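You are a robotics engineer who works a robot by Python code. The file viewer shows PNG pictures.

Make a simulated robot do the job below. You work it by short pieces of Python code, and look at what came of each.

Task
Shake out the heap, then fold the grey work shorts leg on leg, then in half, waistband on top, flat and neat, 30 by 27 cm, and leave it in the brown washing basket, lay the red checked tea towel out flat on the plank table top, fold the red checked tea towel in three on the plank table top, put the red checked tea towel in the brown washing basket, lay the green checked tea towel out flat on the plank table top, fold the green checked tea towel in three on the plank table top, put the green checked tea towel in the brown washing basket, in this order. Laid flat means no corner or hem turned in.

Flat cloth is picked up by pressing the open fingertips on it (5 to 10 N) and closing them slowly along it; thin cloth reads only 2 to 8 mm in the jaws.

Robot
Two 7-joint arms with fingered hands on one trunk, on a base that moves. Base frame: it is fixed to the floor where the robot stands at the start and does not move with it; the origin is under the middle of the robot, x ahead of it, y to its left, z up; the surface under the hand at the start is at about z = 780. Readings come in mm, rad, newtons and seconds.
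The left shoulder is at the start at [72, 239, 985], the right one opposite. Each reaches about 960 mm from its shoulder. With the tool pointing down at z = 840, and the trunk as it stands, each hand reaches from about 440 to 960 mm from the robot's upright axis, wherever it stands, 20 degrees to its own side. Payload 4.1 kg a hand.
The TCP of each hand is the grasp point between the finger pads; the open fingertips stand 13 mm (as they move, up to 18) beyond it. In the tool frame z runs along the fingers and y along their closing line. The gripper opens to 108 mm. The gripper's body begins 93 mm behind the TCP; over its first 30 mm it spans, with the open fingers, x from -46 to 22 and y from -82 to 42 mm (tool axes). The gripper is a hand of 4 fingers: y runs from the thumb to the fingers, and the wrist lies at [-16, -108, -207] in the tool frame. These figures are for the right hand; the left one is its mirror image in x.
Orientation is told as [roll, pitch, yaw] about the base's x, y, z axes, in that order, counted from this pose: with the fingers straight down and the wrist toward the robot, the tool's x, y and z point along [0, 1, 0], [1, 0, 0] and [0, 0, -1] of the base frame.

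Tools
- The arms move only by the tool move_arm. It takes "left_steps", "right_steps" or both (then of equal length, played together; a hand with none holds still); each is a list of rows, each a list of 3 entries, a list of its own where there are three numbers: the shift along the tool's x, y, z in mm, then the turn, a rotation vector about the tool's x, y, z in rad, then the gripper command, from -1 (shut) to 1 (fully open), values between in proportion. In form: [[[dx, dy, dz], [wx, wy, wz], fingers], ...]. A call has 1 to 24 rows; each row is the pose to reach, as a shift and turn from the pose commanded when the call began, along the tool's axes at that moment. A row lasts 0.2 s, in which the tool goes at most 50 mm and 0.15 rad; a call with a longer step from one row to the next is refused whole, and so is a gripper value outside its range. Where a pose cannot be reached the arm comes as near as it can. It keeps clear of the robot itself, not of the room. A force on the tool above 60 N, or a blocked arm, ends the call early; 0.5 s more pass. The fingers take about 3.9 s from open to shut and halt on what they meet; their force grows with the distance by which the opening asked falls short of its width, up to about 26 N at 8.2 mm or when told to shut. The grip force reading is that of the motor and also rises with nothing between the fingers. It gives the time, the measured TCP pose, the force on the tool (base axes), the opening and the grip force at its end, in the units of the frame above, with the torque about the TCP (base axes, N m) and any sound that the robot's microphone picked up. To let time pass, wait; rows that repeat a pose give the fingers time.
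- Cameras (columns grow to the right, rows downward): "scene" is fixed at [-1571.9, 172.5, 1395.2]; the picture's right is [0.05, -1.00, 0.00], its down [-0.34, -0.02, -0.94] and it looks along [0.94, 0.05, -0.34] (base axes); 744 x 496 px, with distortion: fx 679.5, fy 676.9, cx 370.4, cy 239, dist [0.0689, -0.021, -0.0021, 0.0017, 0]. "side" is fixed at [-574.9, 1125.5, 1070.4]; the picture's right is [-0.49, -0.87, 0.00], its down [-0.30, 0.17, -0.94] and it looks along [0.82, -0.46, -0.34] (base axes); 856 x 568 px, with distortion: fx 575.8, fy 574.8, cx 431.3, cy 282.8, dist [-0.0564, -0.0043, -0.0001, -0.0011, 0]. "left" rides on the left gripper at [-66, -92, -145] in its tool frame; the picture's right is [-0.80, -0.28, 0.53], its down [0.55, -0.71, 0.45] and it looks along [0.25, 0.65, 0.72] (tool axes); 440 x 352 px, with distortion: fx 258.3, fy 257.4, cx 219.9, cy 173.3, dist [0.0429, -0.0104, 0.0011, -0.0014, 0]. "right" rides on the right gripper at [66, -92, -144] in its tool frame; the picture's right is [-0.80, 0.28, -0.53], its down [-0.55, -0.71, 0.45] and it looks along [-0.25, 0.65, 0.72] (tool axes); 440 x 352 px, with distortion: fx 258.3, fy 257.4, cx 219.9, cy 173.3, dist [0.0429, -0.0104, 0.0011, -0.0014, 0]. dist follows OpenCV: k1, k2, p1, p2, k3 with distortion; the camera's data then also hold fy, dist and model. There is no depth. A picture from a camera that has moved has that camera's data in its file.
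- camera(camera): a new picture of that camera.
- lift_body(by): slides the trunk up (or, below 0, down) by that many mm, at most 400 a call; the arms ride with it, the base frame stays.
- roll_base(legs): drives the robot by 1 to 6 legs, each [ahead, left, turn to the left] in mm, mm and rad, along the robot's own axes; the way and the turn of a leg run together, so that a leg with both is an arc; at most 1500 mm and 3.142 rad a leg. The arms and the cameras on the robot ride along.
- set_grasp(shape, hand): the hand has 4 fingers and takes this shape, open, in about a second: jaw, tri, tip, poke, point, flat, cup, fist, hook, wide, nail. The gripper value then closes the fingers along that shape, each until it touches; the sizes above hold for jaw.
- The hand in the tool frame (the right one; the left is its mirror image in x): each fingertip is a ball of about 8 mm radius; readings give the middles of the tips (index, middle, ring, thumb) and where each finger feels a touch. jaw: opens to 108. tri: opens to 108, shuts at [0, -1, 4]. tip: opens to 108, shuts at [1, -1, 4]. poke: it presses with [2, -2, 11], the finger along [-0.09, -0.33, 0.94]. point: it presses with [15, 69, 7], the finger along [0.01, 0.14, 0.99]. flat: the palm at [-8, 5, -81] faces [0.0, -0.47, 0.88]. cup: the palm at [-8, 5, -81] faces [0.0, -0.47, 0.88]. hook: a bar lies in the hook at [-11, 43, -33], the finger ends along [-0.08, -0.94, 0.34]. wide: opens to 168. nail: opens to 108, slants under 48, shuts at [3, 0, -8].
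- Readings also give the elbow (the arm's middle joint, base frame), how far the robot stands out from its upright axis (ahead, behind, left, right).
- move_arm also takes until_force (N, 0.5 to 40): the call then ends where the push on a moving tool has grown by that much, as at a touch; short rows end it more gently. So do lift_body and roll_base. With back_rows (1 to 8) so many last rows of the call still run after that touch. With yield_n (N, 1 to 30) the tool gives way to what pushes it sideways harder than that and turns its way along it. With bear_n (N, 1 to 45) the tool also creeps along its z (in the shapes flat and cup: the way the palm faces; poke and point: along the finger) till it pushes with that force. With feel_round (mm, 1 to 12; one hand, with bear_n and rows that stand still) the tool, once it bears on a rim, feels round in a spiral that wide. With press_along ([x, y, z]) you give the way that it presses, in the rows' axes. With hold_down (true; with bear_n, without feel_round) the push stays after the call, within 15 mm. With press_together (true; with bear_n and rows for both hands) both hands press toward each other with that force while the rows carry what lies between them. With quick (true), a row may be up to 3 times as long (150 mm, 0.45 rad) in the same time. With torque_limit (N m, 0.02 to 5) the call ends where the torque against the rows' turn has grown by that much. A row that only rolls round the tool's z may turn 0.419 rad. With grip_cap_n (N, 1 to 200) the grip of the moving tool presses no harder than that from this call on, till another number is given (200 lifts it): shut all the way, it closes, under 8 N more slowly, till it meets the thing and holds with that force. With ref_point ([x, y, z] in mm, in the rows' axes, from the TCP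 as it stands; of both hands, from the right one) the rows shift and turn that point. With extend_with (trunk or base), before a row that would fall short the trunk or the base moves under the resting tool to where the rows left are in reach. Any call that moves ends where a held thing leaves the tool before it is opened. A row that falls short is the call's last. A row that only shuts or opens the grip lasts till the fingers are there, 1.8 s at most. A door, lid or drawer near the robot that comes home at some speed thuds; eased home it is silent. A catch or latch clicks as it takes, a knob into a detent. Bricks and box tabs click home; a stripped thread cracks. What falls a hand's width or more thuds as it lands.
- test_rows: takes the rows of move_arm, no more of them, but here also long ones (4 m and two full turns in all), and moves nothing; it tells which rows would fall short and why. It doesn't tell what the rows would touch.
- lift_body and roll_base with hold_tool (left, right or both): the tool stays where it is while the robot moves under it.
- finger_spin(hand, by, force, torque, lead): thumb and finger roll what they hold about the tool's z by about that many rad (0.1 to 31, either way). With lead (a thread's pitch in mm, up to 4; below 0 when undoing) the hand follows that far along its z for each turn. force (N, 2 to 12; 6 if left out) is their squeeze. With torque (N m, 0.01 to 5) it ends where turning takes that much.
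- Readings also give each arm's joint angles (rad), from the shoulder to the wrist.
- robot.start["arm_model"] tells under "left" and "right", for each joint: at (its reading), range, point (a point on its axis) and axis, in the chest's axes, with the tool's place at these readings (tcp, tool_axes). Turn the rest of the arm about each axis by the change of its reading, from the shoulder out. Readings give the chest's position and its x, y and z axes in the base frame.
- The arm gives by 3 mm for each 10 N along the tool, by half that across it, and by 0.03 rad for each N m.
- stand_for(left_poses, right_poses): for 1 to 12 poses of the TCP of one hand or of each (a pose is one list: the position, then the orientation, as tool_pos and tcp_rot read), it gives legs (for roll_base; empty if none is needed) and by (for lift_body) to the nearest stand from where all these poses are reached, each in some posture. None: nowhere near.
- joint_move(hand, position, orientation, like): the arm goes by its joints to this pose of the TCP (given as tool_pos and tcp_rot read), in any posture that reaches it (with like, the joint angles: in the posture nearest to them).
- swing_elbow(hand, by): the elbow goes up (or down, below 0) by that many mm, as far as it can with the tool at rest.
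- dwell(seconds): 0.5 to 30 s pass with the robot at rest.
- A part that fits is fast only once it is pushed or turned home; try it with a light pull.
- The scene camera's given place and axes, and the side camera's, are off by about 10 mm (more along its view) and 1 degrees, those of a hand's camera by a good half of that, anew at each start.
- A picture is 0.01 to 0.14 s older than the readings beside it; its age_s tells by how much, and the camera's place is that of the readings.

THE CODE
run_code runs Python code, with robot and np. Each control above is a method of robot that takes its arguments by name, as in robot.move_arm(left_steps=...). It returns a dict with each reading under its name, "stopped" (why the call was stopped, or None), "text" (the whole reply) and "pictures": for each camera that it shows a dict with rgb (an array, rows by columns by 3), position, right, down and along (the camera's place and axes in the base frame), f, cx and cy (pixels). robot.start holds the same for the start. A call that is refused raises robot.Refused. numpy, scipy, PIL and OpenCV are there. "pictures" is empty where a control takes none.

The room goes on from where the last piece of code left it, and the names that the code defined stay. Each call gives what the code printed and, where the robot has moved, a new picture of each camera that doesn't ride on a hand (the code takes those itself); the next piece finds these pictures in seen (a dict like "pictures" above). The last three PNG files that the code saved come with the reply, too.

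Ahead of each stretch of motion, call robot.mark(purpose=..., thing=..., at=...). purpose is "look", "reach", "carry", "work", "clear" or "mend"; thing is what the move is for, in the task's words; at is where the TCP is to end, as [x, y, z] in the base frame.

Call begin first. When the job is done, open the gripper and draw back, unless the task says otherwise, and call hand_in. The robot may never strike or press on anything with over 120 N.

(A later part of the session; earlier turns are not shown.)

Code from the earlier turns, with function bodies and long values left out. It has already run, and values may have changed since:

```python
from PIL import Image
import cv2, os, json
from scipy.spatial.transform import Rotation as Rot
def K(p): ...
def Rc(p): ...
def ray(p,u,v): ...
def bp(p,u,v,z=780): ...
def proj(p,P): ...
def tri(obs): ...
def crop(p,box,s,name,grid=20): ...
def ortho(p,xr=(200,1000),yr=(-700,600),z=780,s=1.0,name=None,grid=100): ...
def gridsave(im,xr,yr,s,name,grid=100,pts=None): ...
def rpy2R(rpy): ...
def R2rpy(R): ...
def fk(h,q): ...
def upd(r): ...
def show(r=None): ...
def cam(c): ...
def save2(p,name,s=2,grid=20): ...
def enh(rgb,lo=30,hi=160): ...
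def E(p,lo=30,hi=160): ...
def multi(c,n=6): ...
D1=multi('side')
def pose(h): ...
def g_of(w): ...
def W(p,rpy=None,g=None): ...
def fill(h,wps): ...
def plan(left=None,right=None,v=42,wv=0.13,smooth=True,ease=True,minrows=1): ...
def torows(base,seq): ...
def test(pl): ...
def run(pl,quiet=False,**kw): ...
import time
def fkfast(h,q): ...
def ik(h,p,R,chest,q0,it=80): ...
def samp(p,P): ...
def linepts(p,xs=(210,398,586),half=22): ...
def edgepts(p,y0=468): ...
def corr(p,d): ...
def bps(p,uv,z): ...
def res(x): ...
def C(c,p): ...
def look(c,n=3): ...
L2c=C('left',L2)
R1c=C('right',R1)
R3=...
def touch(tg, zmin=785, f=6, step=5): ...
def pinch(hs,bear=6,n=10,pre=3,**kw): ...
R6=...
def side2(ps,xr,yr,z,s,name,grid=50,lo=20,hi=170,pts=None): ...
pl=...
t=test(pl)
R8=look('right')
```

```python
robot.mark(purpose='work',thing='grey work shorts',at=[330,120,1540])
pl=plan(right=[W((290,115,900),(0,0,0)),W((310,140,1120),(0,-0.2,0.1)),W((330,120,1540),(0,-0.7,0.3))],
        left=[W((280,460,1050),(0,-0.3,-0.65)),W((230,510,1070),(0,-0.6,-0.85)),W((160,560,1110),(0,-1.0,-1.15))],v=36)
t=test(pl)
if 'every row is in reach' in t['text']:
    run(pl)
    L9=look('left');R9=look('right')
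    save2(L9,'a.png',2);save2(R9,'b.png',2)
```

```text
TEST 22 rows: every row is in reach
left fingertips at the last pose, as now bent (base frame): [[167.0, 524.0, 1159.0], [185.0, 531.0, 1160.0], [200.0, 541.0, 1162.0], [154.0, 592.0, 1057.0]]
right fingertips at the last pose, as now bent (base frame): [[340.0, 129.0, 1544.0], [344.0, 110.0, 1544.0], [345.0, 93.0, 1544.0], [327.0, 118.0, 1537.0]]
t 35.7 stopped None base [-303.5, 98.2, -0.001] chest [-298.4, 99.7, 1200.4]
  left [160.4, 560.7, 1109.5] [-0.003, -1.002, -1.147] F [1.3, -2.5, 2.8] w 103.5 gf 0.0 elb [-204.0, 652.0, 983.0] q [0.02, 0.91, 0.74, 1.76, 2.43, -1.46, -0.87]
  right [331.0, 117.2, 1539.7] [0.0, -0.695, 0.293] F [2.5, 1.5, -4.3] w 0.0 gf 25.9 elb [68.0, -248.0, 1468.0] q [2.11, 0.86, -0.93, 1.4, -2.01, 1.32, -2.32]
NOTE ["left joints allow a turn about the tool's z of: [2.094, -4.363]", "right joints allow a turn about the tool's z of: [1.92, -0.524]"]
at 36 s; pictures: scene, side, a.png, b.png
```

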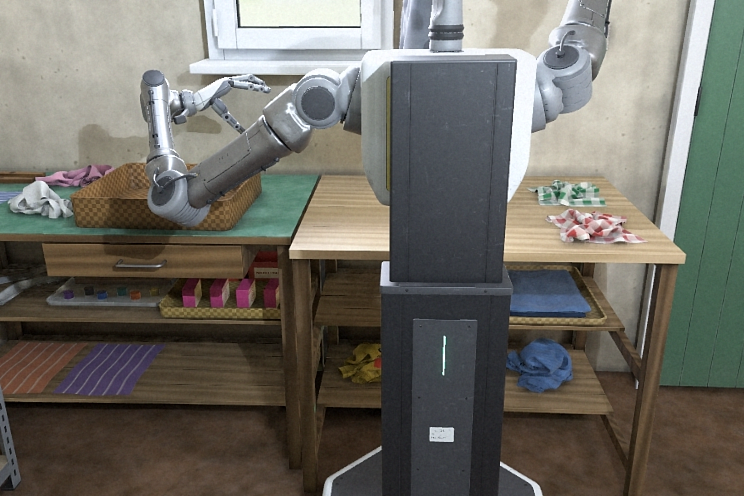

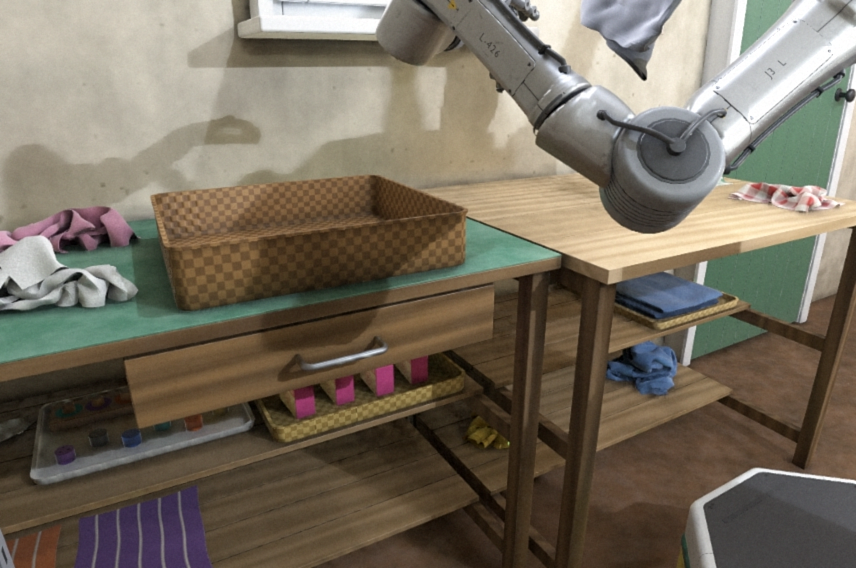

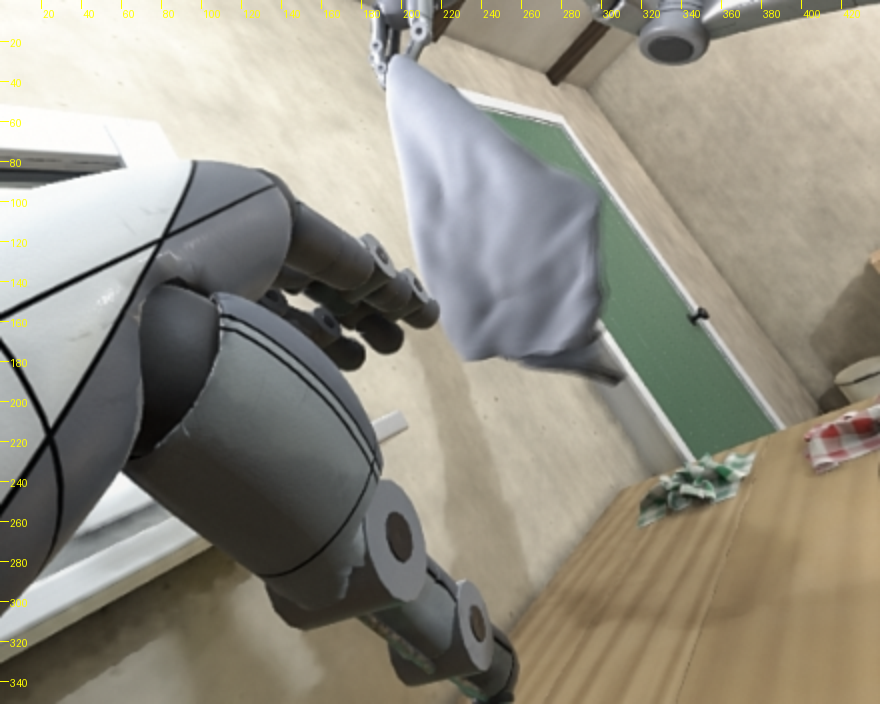

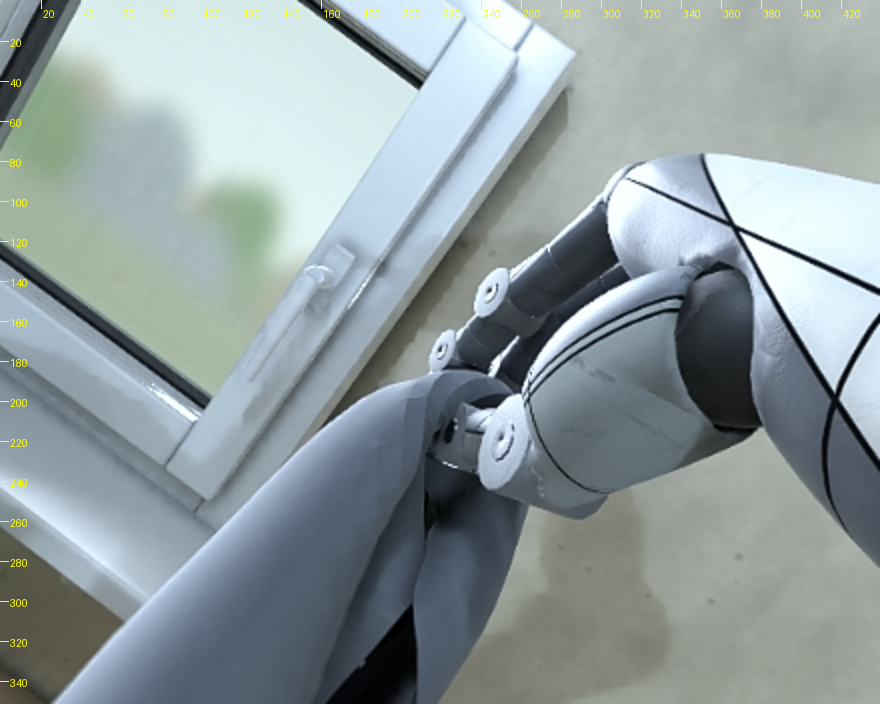

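```python
def virt(p,target,f=600,size=(700,900),up=(0,0,1)):
    o=np.array(p['position']);a=np.array(target,float)-o;a/=np.linalg.norm(a);r=np.cross(a,up);r/=np.linalg.norm(r);d=np.cross(a,r)
    w,h=size;U,V=np.meshgrid(np.arange(w)-w/2,np.arange(h)-h/2)
    P=o+1000*(a+U.ravel()[:,None]/f*r+V.ravel()[:,None]/f*d);uv=proj(p,P).astype(np.float32)
    im=cv2.remap(p['rgb'],uv[:,0].reshape(h,w),uv[:,1].reshape(h,w),cv2.INTER_CUBIC)
    return dict(rgb=im,position=o,right=r,down=d,along=a,f=f,fy=f,cx=w/2,cy=h/2,dist=np.zeros(5))
time.sleep(1.5)
L9=look('left',1);R9=look('right',1);D9=look('side',1);S9=look('scene',1)
V=virt(L9,(330,120,1280),f=1200,size=(700,1000));save2(V,'a.png',1,50)
crop(D9,(540,0,720,110),5,'b.png')
V2=virt(R9,(330,120,1450),f=500,size=(800,800));save2(V2,'c.png',1,50)
```

```text
at 39 s; pictures: a.png, b.png, c.png
```

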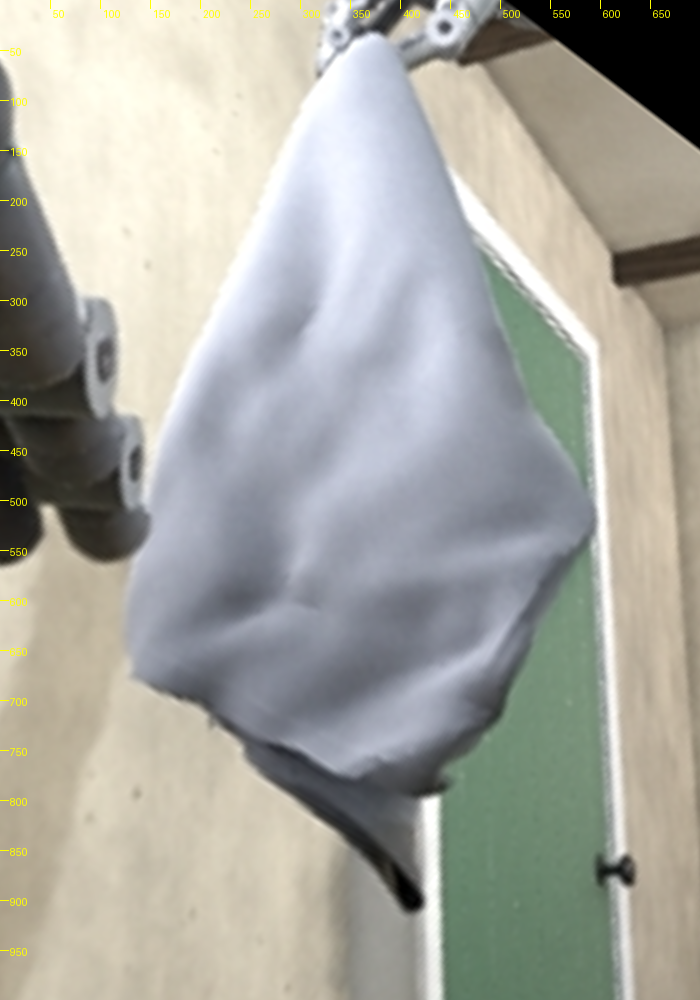

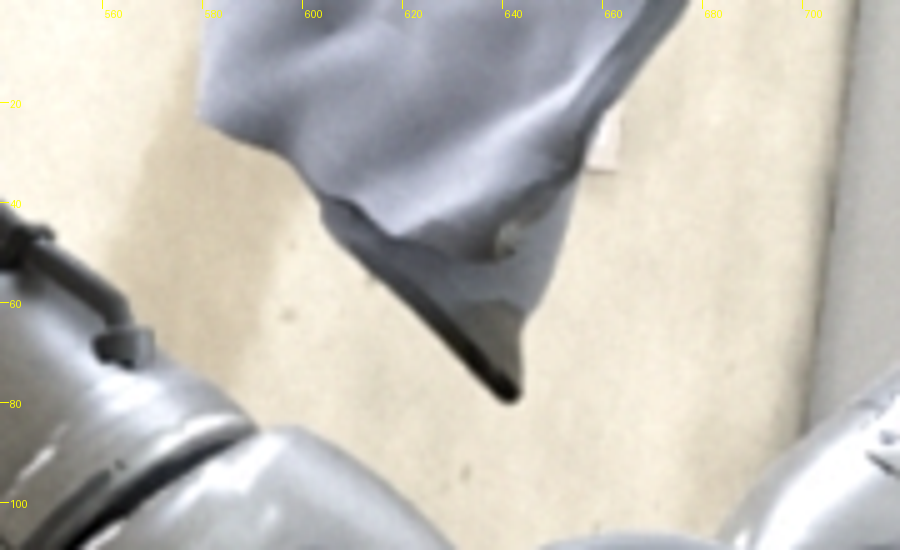

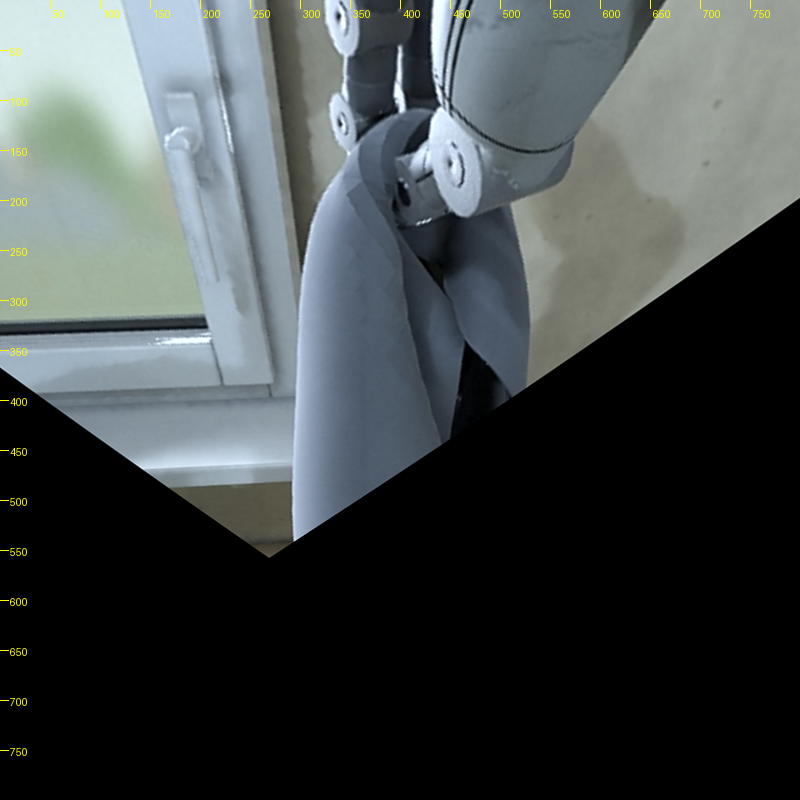

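```python
robot.mark(purpose='work',thing='grey work shorts',at=[331,117,1540])
p,R=pose('right')
seq=[(p+np.array([0,0,dz]),R,-1) for dz in[-140,-140,0,0,-140,-140,0,0,-140,-140,0,0]]
run({'right':seq},quick=True)
time.sleep(1.5)
L9=look('left',1);R9=look('right',1);D9=look('side',1)
V=virt(L9,(330,120,1200),f=900,size=(700,1000));save2(V,'a.png',1,50)
```

```text
t 42.2 stopped None base [-303.4, 98.1, -0.001] chest [-298.0, 99.3, 1200.4]
  left [160.7, 560.3, 1109.7] [-0.002, -1.002, -1.147] F [1.8, -0.9, 1.2] w 103.5 gf 0.0 elb [-204.0, 652.0, 983.0] q [0.02, 0.91, 0.74, 1.76, 2.43, -1.46, -0.87]
  right [330.9, 116.5, 1539.4] [0.005, -0.7, 0.29] F [1.3, 1.7, -2.9] w 0.0 gf 26.2 elb [69.0, -249.0, 1466.0] q [2.1, 0.86, -0.92, 1.41, -2.02, 1.32, -2.32]
NOTE ["right joints allow a turn about the tool's z of: [1.92, -0.524]"]
at 44 s; pictures: scene, side, a.png
```

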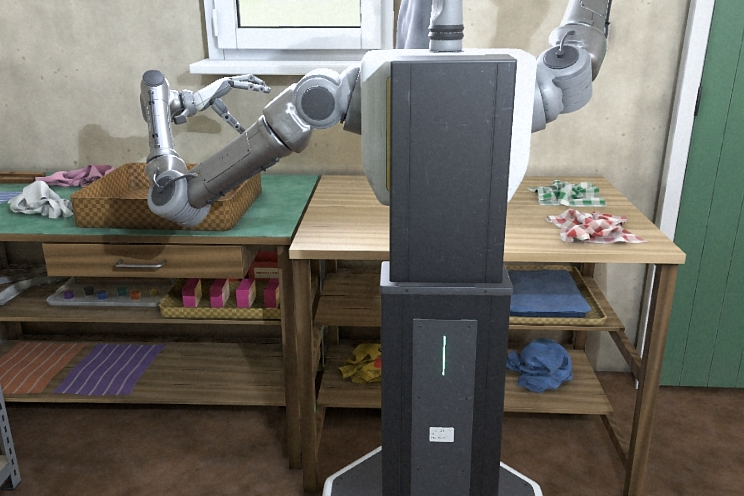

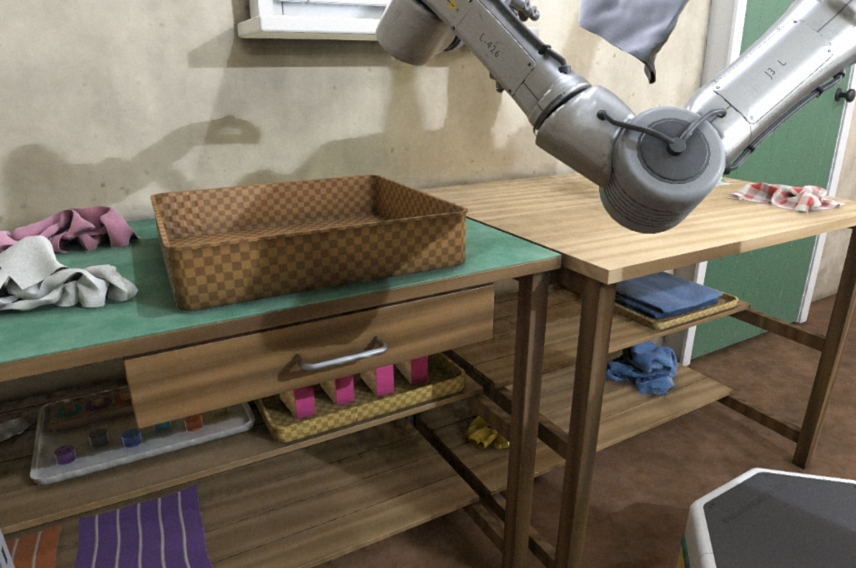

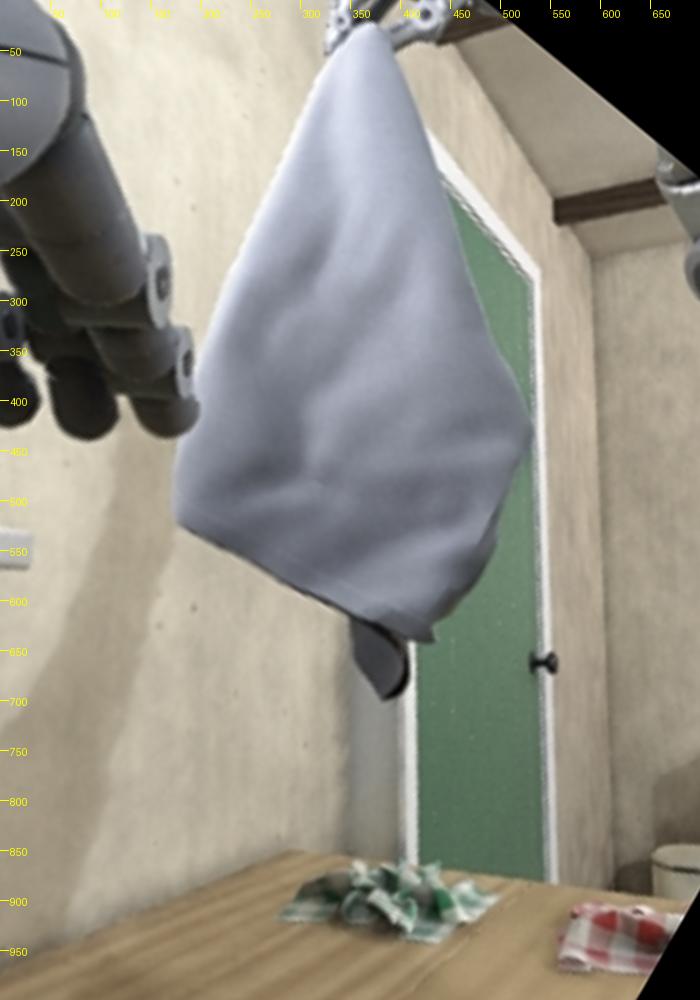

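```python
La=L9;Da=D9;Pa=pose('right')
robot.mark(purpose='look',thing='grey work shorts',at=[290,40,1440])
pl=plan(right=[W((290,40,1440),(0,-0.5,-1.0))],wv=0.11)
t=test(pl)
if 'every row is in reach' in t['text']:
    run(pl);time.sleep(1.5)
    L9=look('left',1);R9=look('right',1);D9=look('side',1)
    V=virt(L9,(290,40,1200),f=1200,size=(700,1000));save2(V,'a.png',1,50)
    crop(D9,(560,0,800,200),4,'b.png');save2(R9,'c.png')
```

```text
TEST 13 rows: every row is in reach
right fingertips at the last pose, as now bent (base frame): [[305.0, 37.0, 1441.0], [289.0, 26.0, 1441.0], [269.0, 24.0, 1440.0], [291.0, 43.0, 1438.0]]
t 47.5 stopped None base [-303.5, 98.2, -0.001] chest [-298.5, 100.5, 1199.8]
  left [160.6, 560.6, 1109.4] [-0.003, -1.002, -1.147] F [2.7, -0.6, 4.1] w 103.5 gf 0.1 elb [-204.0, 652.0, 982.0] q [0.02, 0.91, 0.74, 1.76, 2.43, -1.46, -0.86]
  right [289.8, 39.8, 1440.1] [-0.007, -0.499, -0.995] F [-0.9, -1.1, -1.6] w 0.0 gf 26.0 elb [-6.0, -92.0, 1555.0] q [2.57, 0.53, -1.85, 1.13, -1.66, 2.01, -1.54]
NOTE ["right joints allow a turn about the tool's z of: [0.524, -1.571]"]
at 49 s; pictures: scene, side, a.png, b.png, c.png
```

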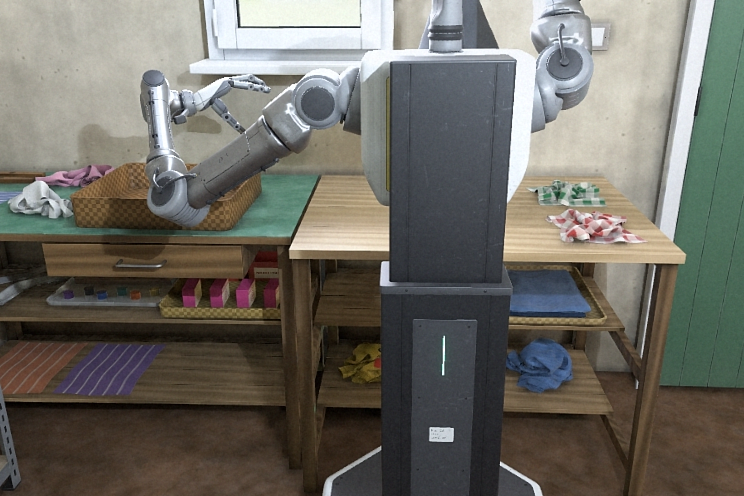

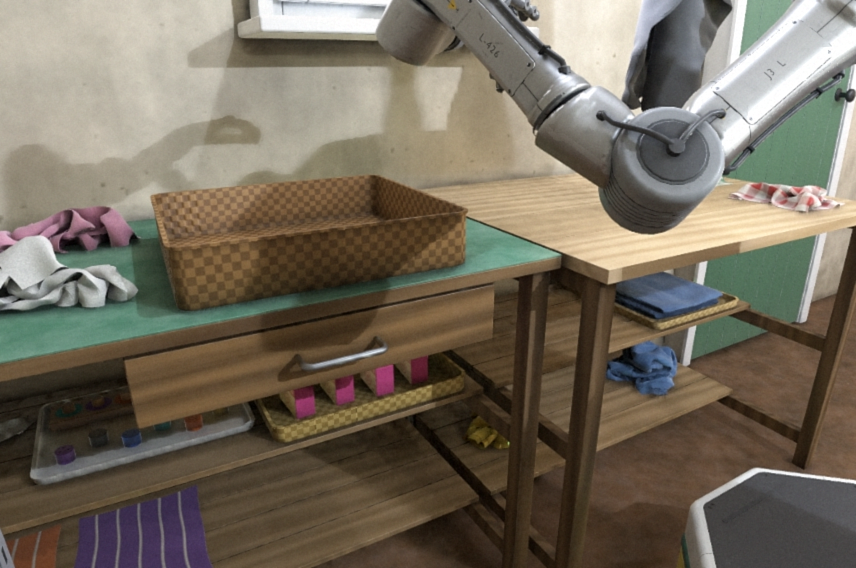

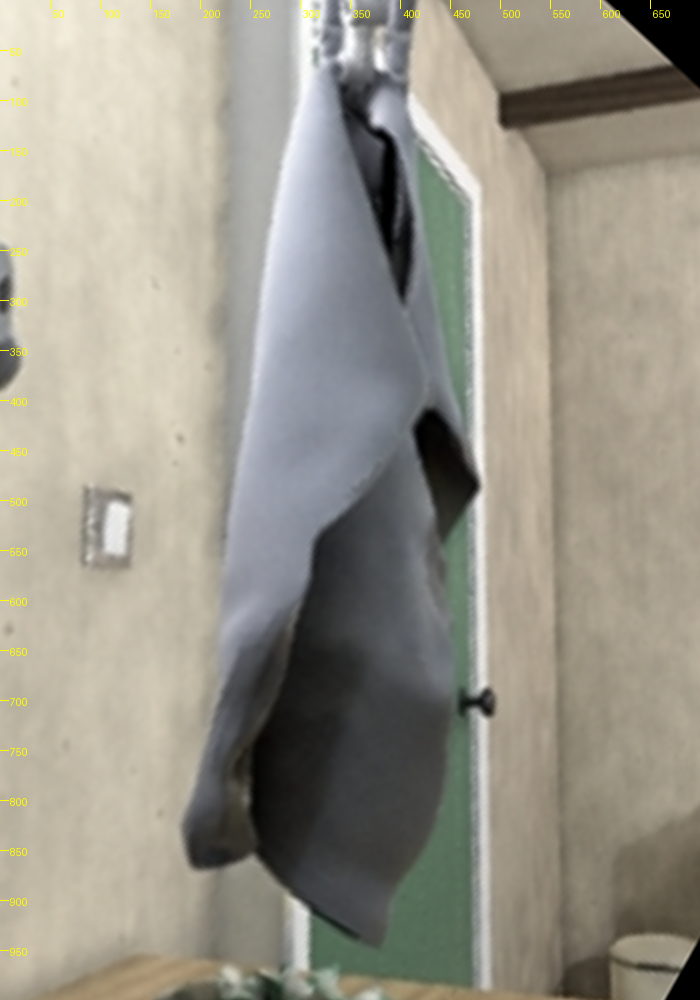

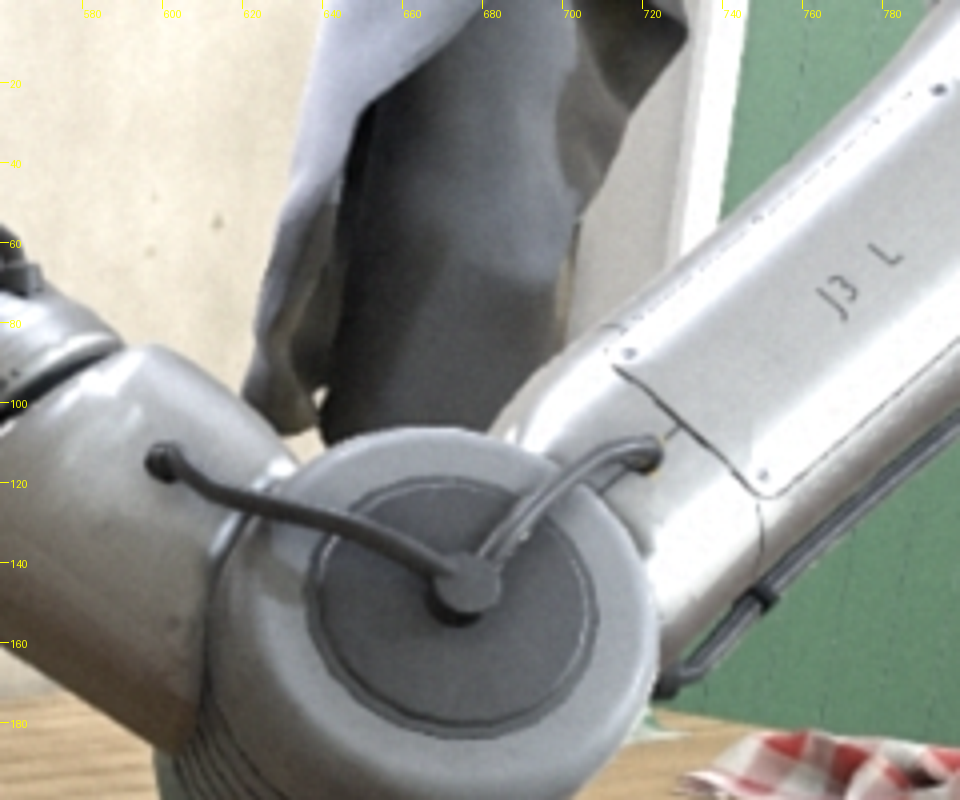

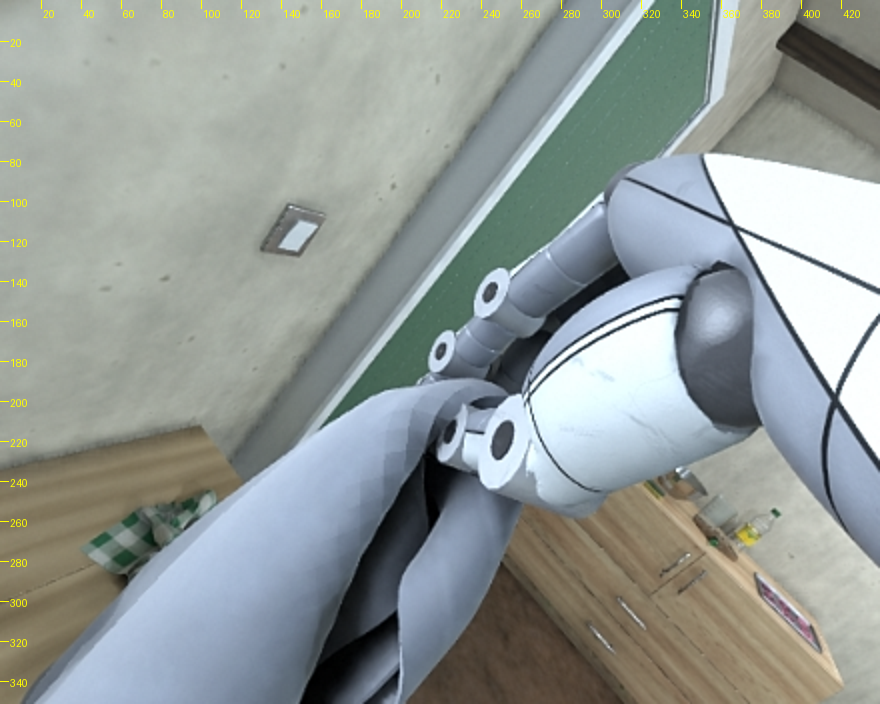

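```python
Pb=pose('right')
def moved(p,pa,pb,dyaw):
    Rz=Rot.from_euler('z',dyaw).as_matrix();q=dict(p)
    q['position']=Rz@(np.array(p['position'])-pa)+pb
    for k in('right','down','along'): q[k]=Rz@np.array(p[k])
    return q
VA=moved(virt(La,(330,120,1200),f=900,size=(700,1000)),Pa[0],Pb[0],-1.285);VB=virt(L9,(290,40,1200),f=1200,size=(700,1000))
for nm,a,b in[('bulge/near corner',(531,428),(427,392)),('bulge/kink',(531,428),(317,540)),('hem corner1',(432,640),(195,866)),('lowest',(388,700),(380,945)),('hem corner2',(178,522),(215,700))]:
    X,e=tri([(VA,*a),(VB,*b)]);print(nm,X.round(),np.round(e,1),'dist from grip',np.linalg.norm(X-Pb[0]).round())
crop(E(VB,20,220),(150,50,520,550),2,'a.png',50);crop(E(VB,10,140),(150,480,520,980),2,'b.png',50)
Image.fromarray(np.hstack([np.array(Image.open('a.png')),np.array(Image.open('b.png'))])).save('a.png');os.remove('b.png')
```

```text
bulge/near corner [ 202.  144. 1194.] [41. 41.] dist from grip 281.0
bulge/kink [ 253.  169. 1152.] [11.8 11.8] dist from grip 318.0
hem corner1 [ 331.  145. 1005.] [2. 2.] dist from grip 450.0
lowest [267.  54. 958.] [2.1 2.1] dist from grip 483.0
hem corner2 [ 403.  -11. 1081.] [1.2 1.2] dist from grip 380.0
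at 49 s; pictures: a.png
```

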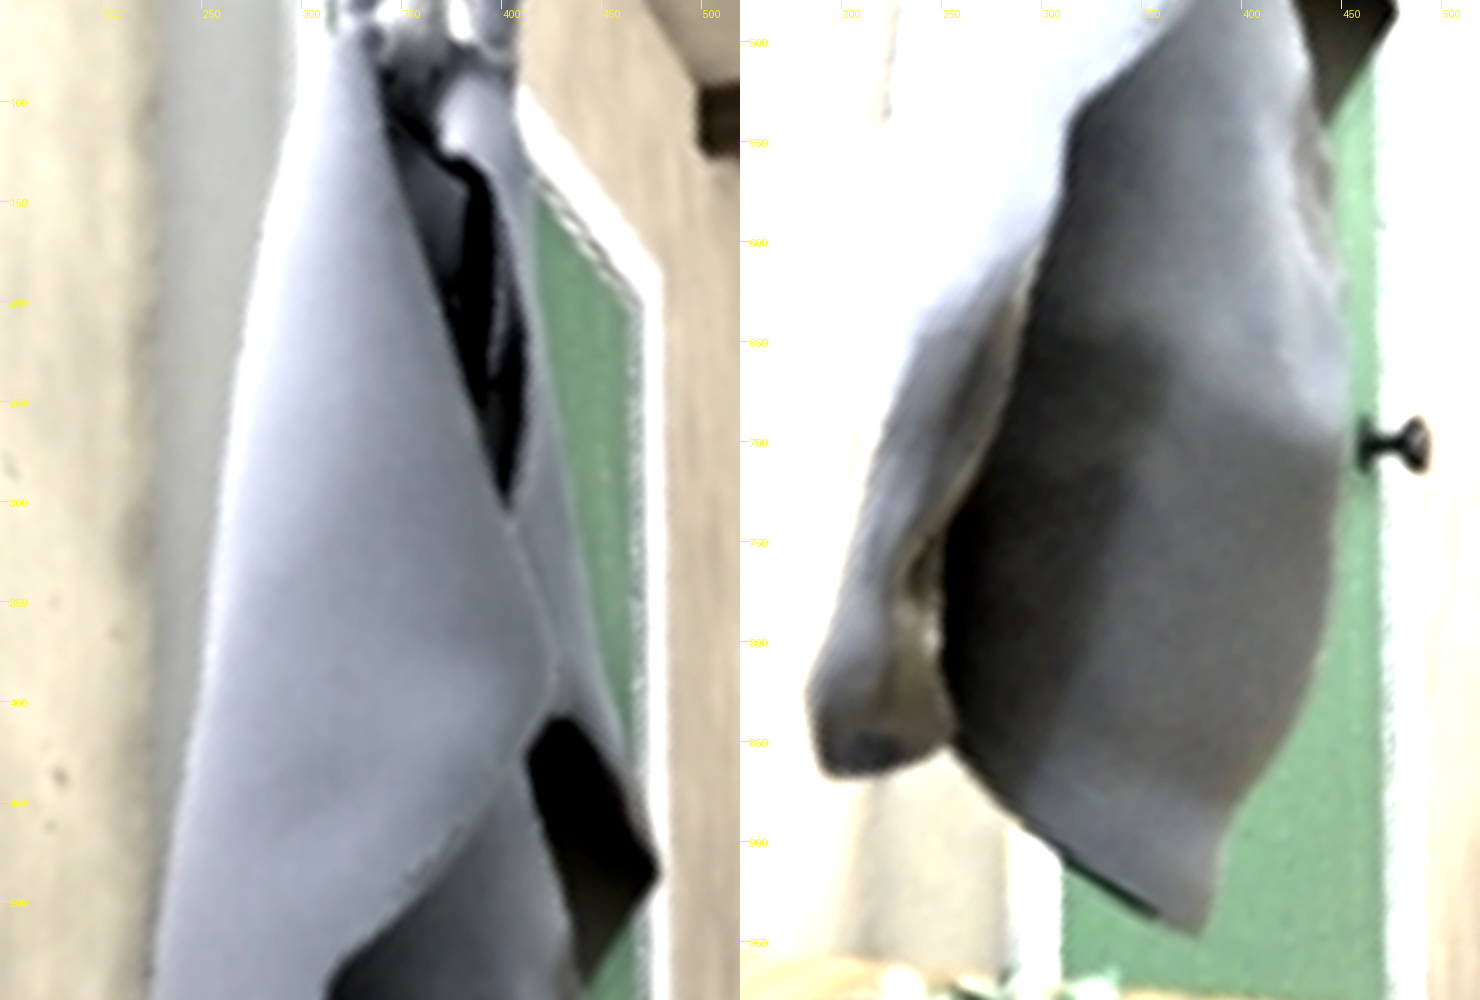

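```python
robot.mark(purpose='work',thing='grey work shorts',at=[480,-50,850])
pl=plan(right=[W((200,220,1310),(0,-0.4,-0.95)),W((230,190,1200),(0,-0.35,-0.95)),W((350,80,1000),(0,-0.3,-0.85)),W((480,-50,850),(0,-0.3,-0.7))],
        left=[W((150,580,1110),(0,-0.8,-1.1)),W((150,570,1110),(0,-0.6,-1.0)),W((170,510,1100),(0,-0.3,-0.8)),W((200,400,1090),(0,0,-0.6))],v=36)
t=test(pl)
```

```text
TEST 25 rows: right hand would fall short: row 6, 7, 8, 9, 10 (row 6: the arm would meet the robot's body; short by 12.0 mm and 0.0 rad; another posture of the arm reaches the last pose; with extend_with the robot looks for a place from which the rows are in reach)
left fingertips at the last pose, as now bent (base frame): [[245.0, 358.0, 1087.0], [256.0, 373.0, 1087.0], [266.0, 388.0, 1090.0], [153.0, 440.0, 1089.0]]
right fingertips at the last pose, as now bent (base frame): [[498.0, -46.0, 849.0], [486.0, -62.0, 849.0], [467.0, -70.0, 850.0], [482.0, -45.0, 849.0]]
at 50 s; pictures: scene, side
```

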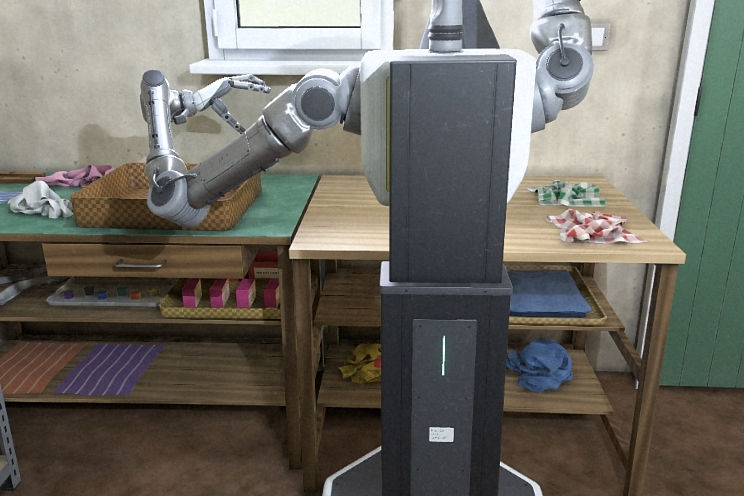

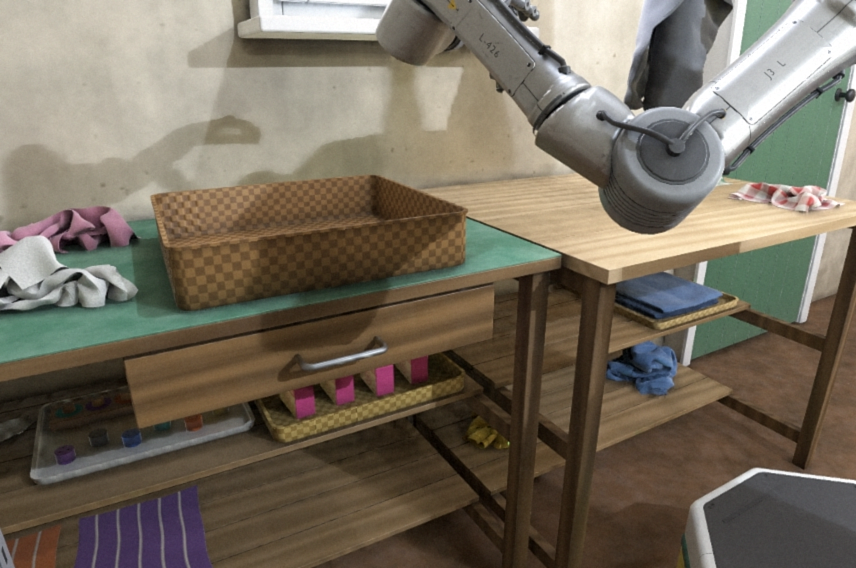

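```python
def ok(t): return 'every row is in reach' in t['text']
pl=plan(right=[W((240,190,1300),(0,-0.35,-0.75)),W((260,170,1190),(0,-0.3,-0.75)),W((370,50,990),(0,-0.3,-0.72)),W((490,-90,850),(0,-0.3,-0.65))],
        left=[W((150,570,1110),(0,-0.8,-1.1)),W((150,550,1110),(0,-0.6,-1.0)),W((170,480,1100),(0,-0.3,-0.8)),W((210,360,1090),(0,0,-0.6))],v=38)
t=test(pl)
if ok(t):
    run(pl)
    L10=look('left');R10=look('right');D10=look('side')
    save2(L10,'a.png',2);save2(R10,'c.png')
    ortho(E(L10,20,170),(50,650),(-200,450),z=800,s=1.6,name='b.png',grid=50)
```

```text
TEST 23 rows: every row is in reach
left fingertips at the last pose, as now bent (base frame): [[255.0, 318.0, 1087.0], [266.0, 333.0, 1087.0], [276.0, 348.0, 1090.0], [163.0, 400.0, 1089.0]]
right fingertips at the last pose, as now bent (base frame): [[508.0, -86.0, 849.0], [496.0, -102.0, 849.0], [478.0, -111.0, 850.0], [492.0, -85.0, 849.0]]
t 58.0 stopped None base [-303.5, 98.2, -0.001] chest [-297.1, 99.2, 1199.3]
  left [209.7, 359.6, 1090.6] [-0.004, -0.002, -0.602] F [2.4, 0.0, 0.8] w 103.5 gf 0.0 elb [-77.0, 693.0, 1199.0] q [0.75, 1.42, -0.41, 2.45, 1.41, -1.25, 0.61]
  right [493.3, -87.8, 850.5] [0.004, -0.304, -0.651] F [-0.3, 0.2, -0.8] w 0.0 gf 25.9 elb [172.0, -152.0, 1259.0] q [1.69, 0.44, -2.19, 1.13, -2.08, 1.04, -1.06]
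NOTE ["left joints allow a turn about the tool's z of: [3.665, -0.349]", "right joints allow a turn about the tool's z of: [1.047, -2.094]"]
at 58 s; pictures: scene, side, a.png, c.png, b.png
```

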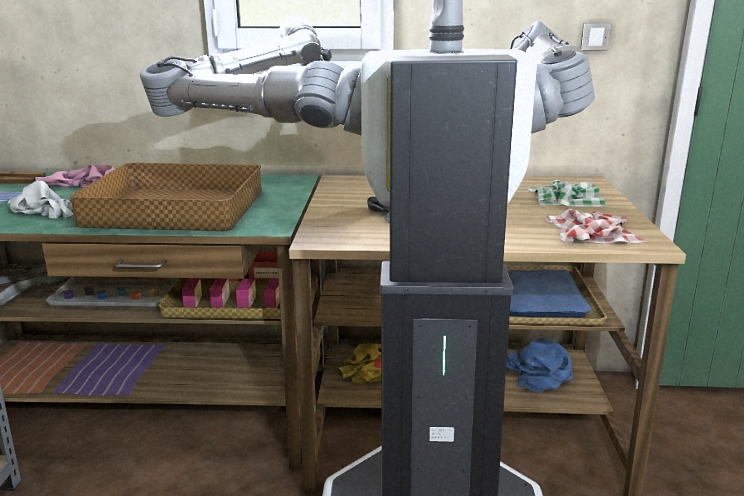

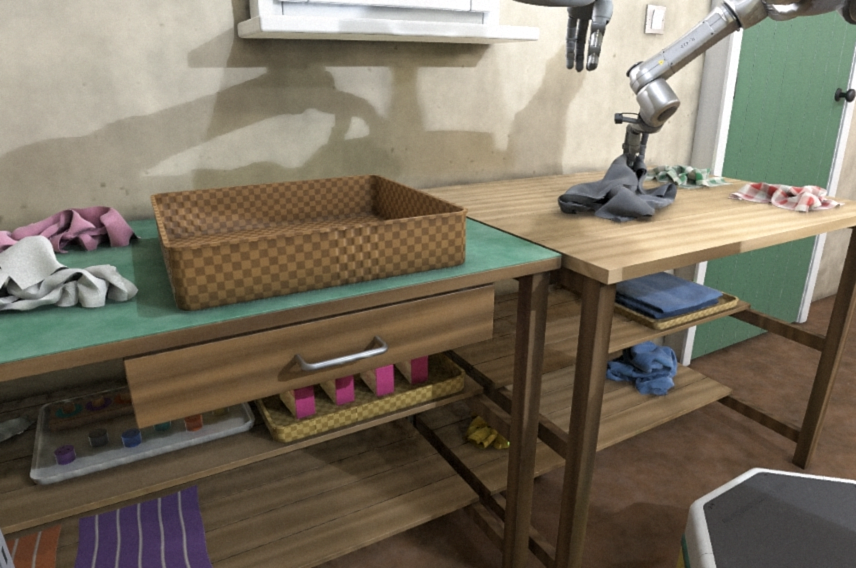

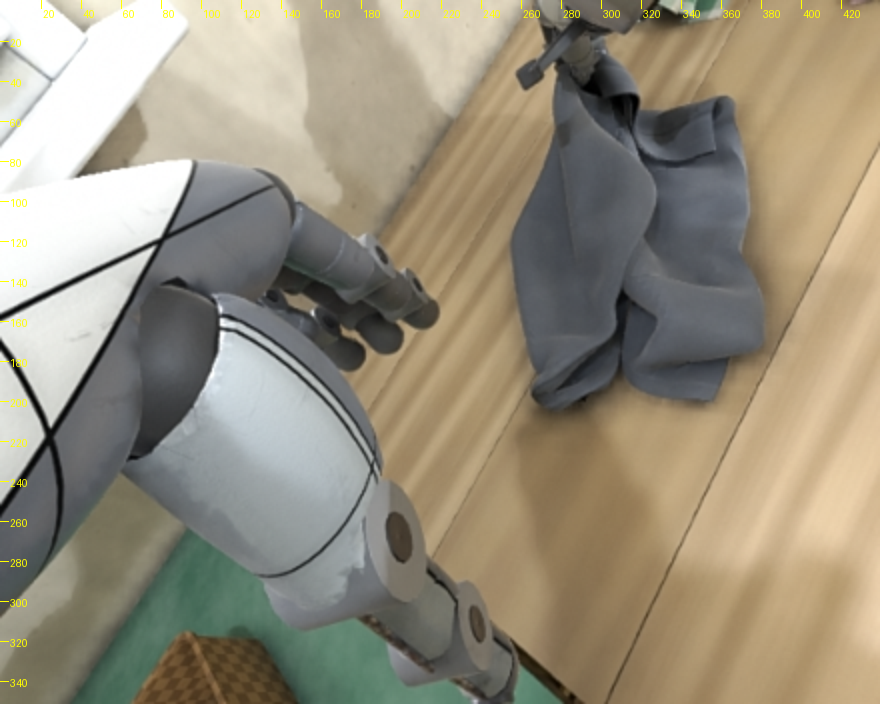

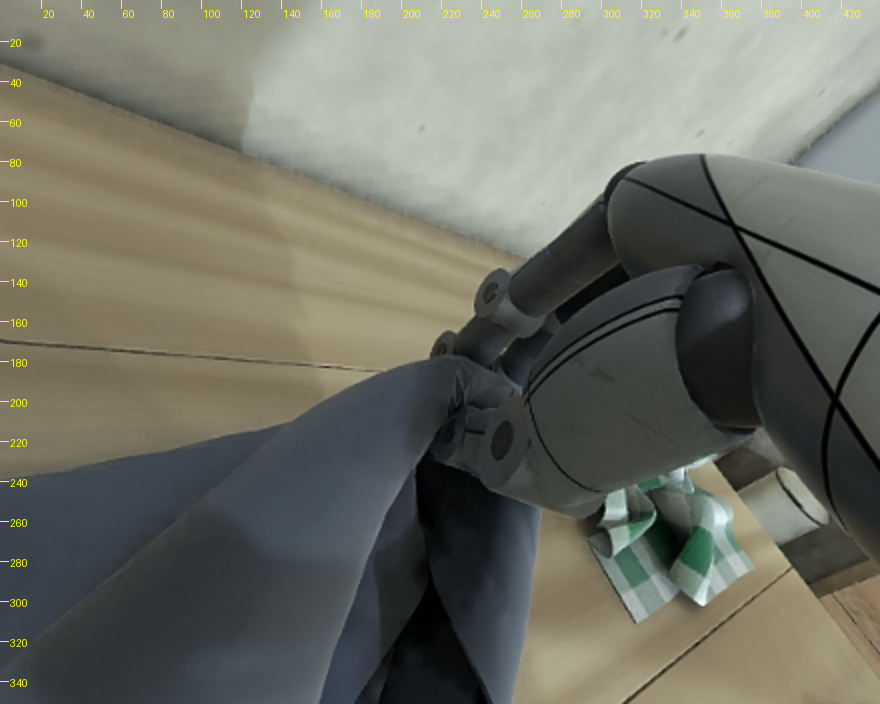

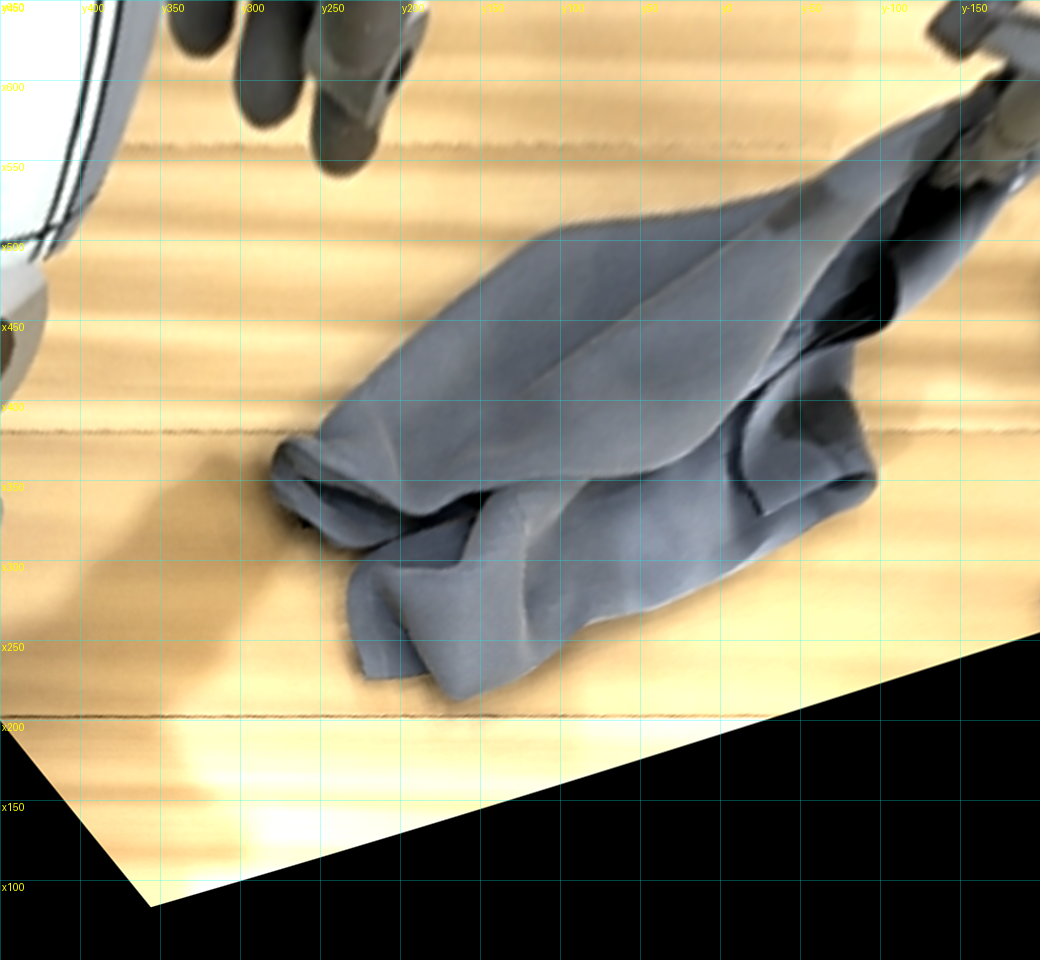

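```python
L10=look('left',8);D10=look('side',6)
crop(E(L10,40,150),(245,10,395,215),5,'a.png')
crop(E(D10,20,170),(550,140,690,230),8,'b.png')
save2(E(R10,10,130),'c.png')
```

```text
at 58 s; pictures: a.png, b.png, c.png
```

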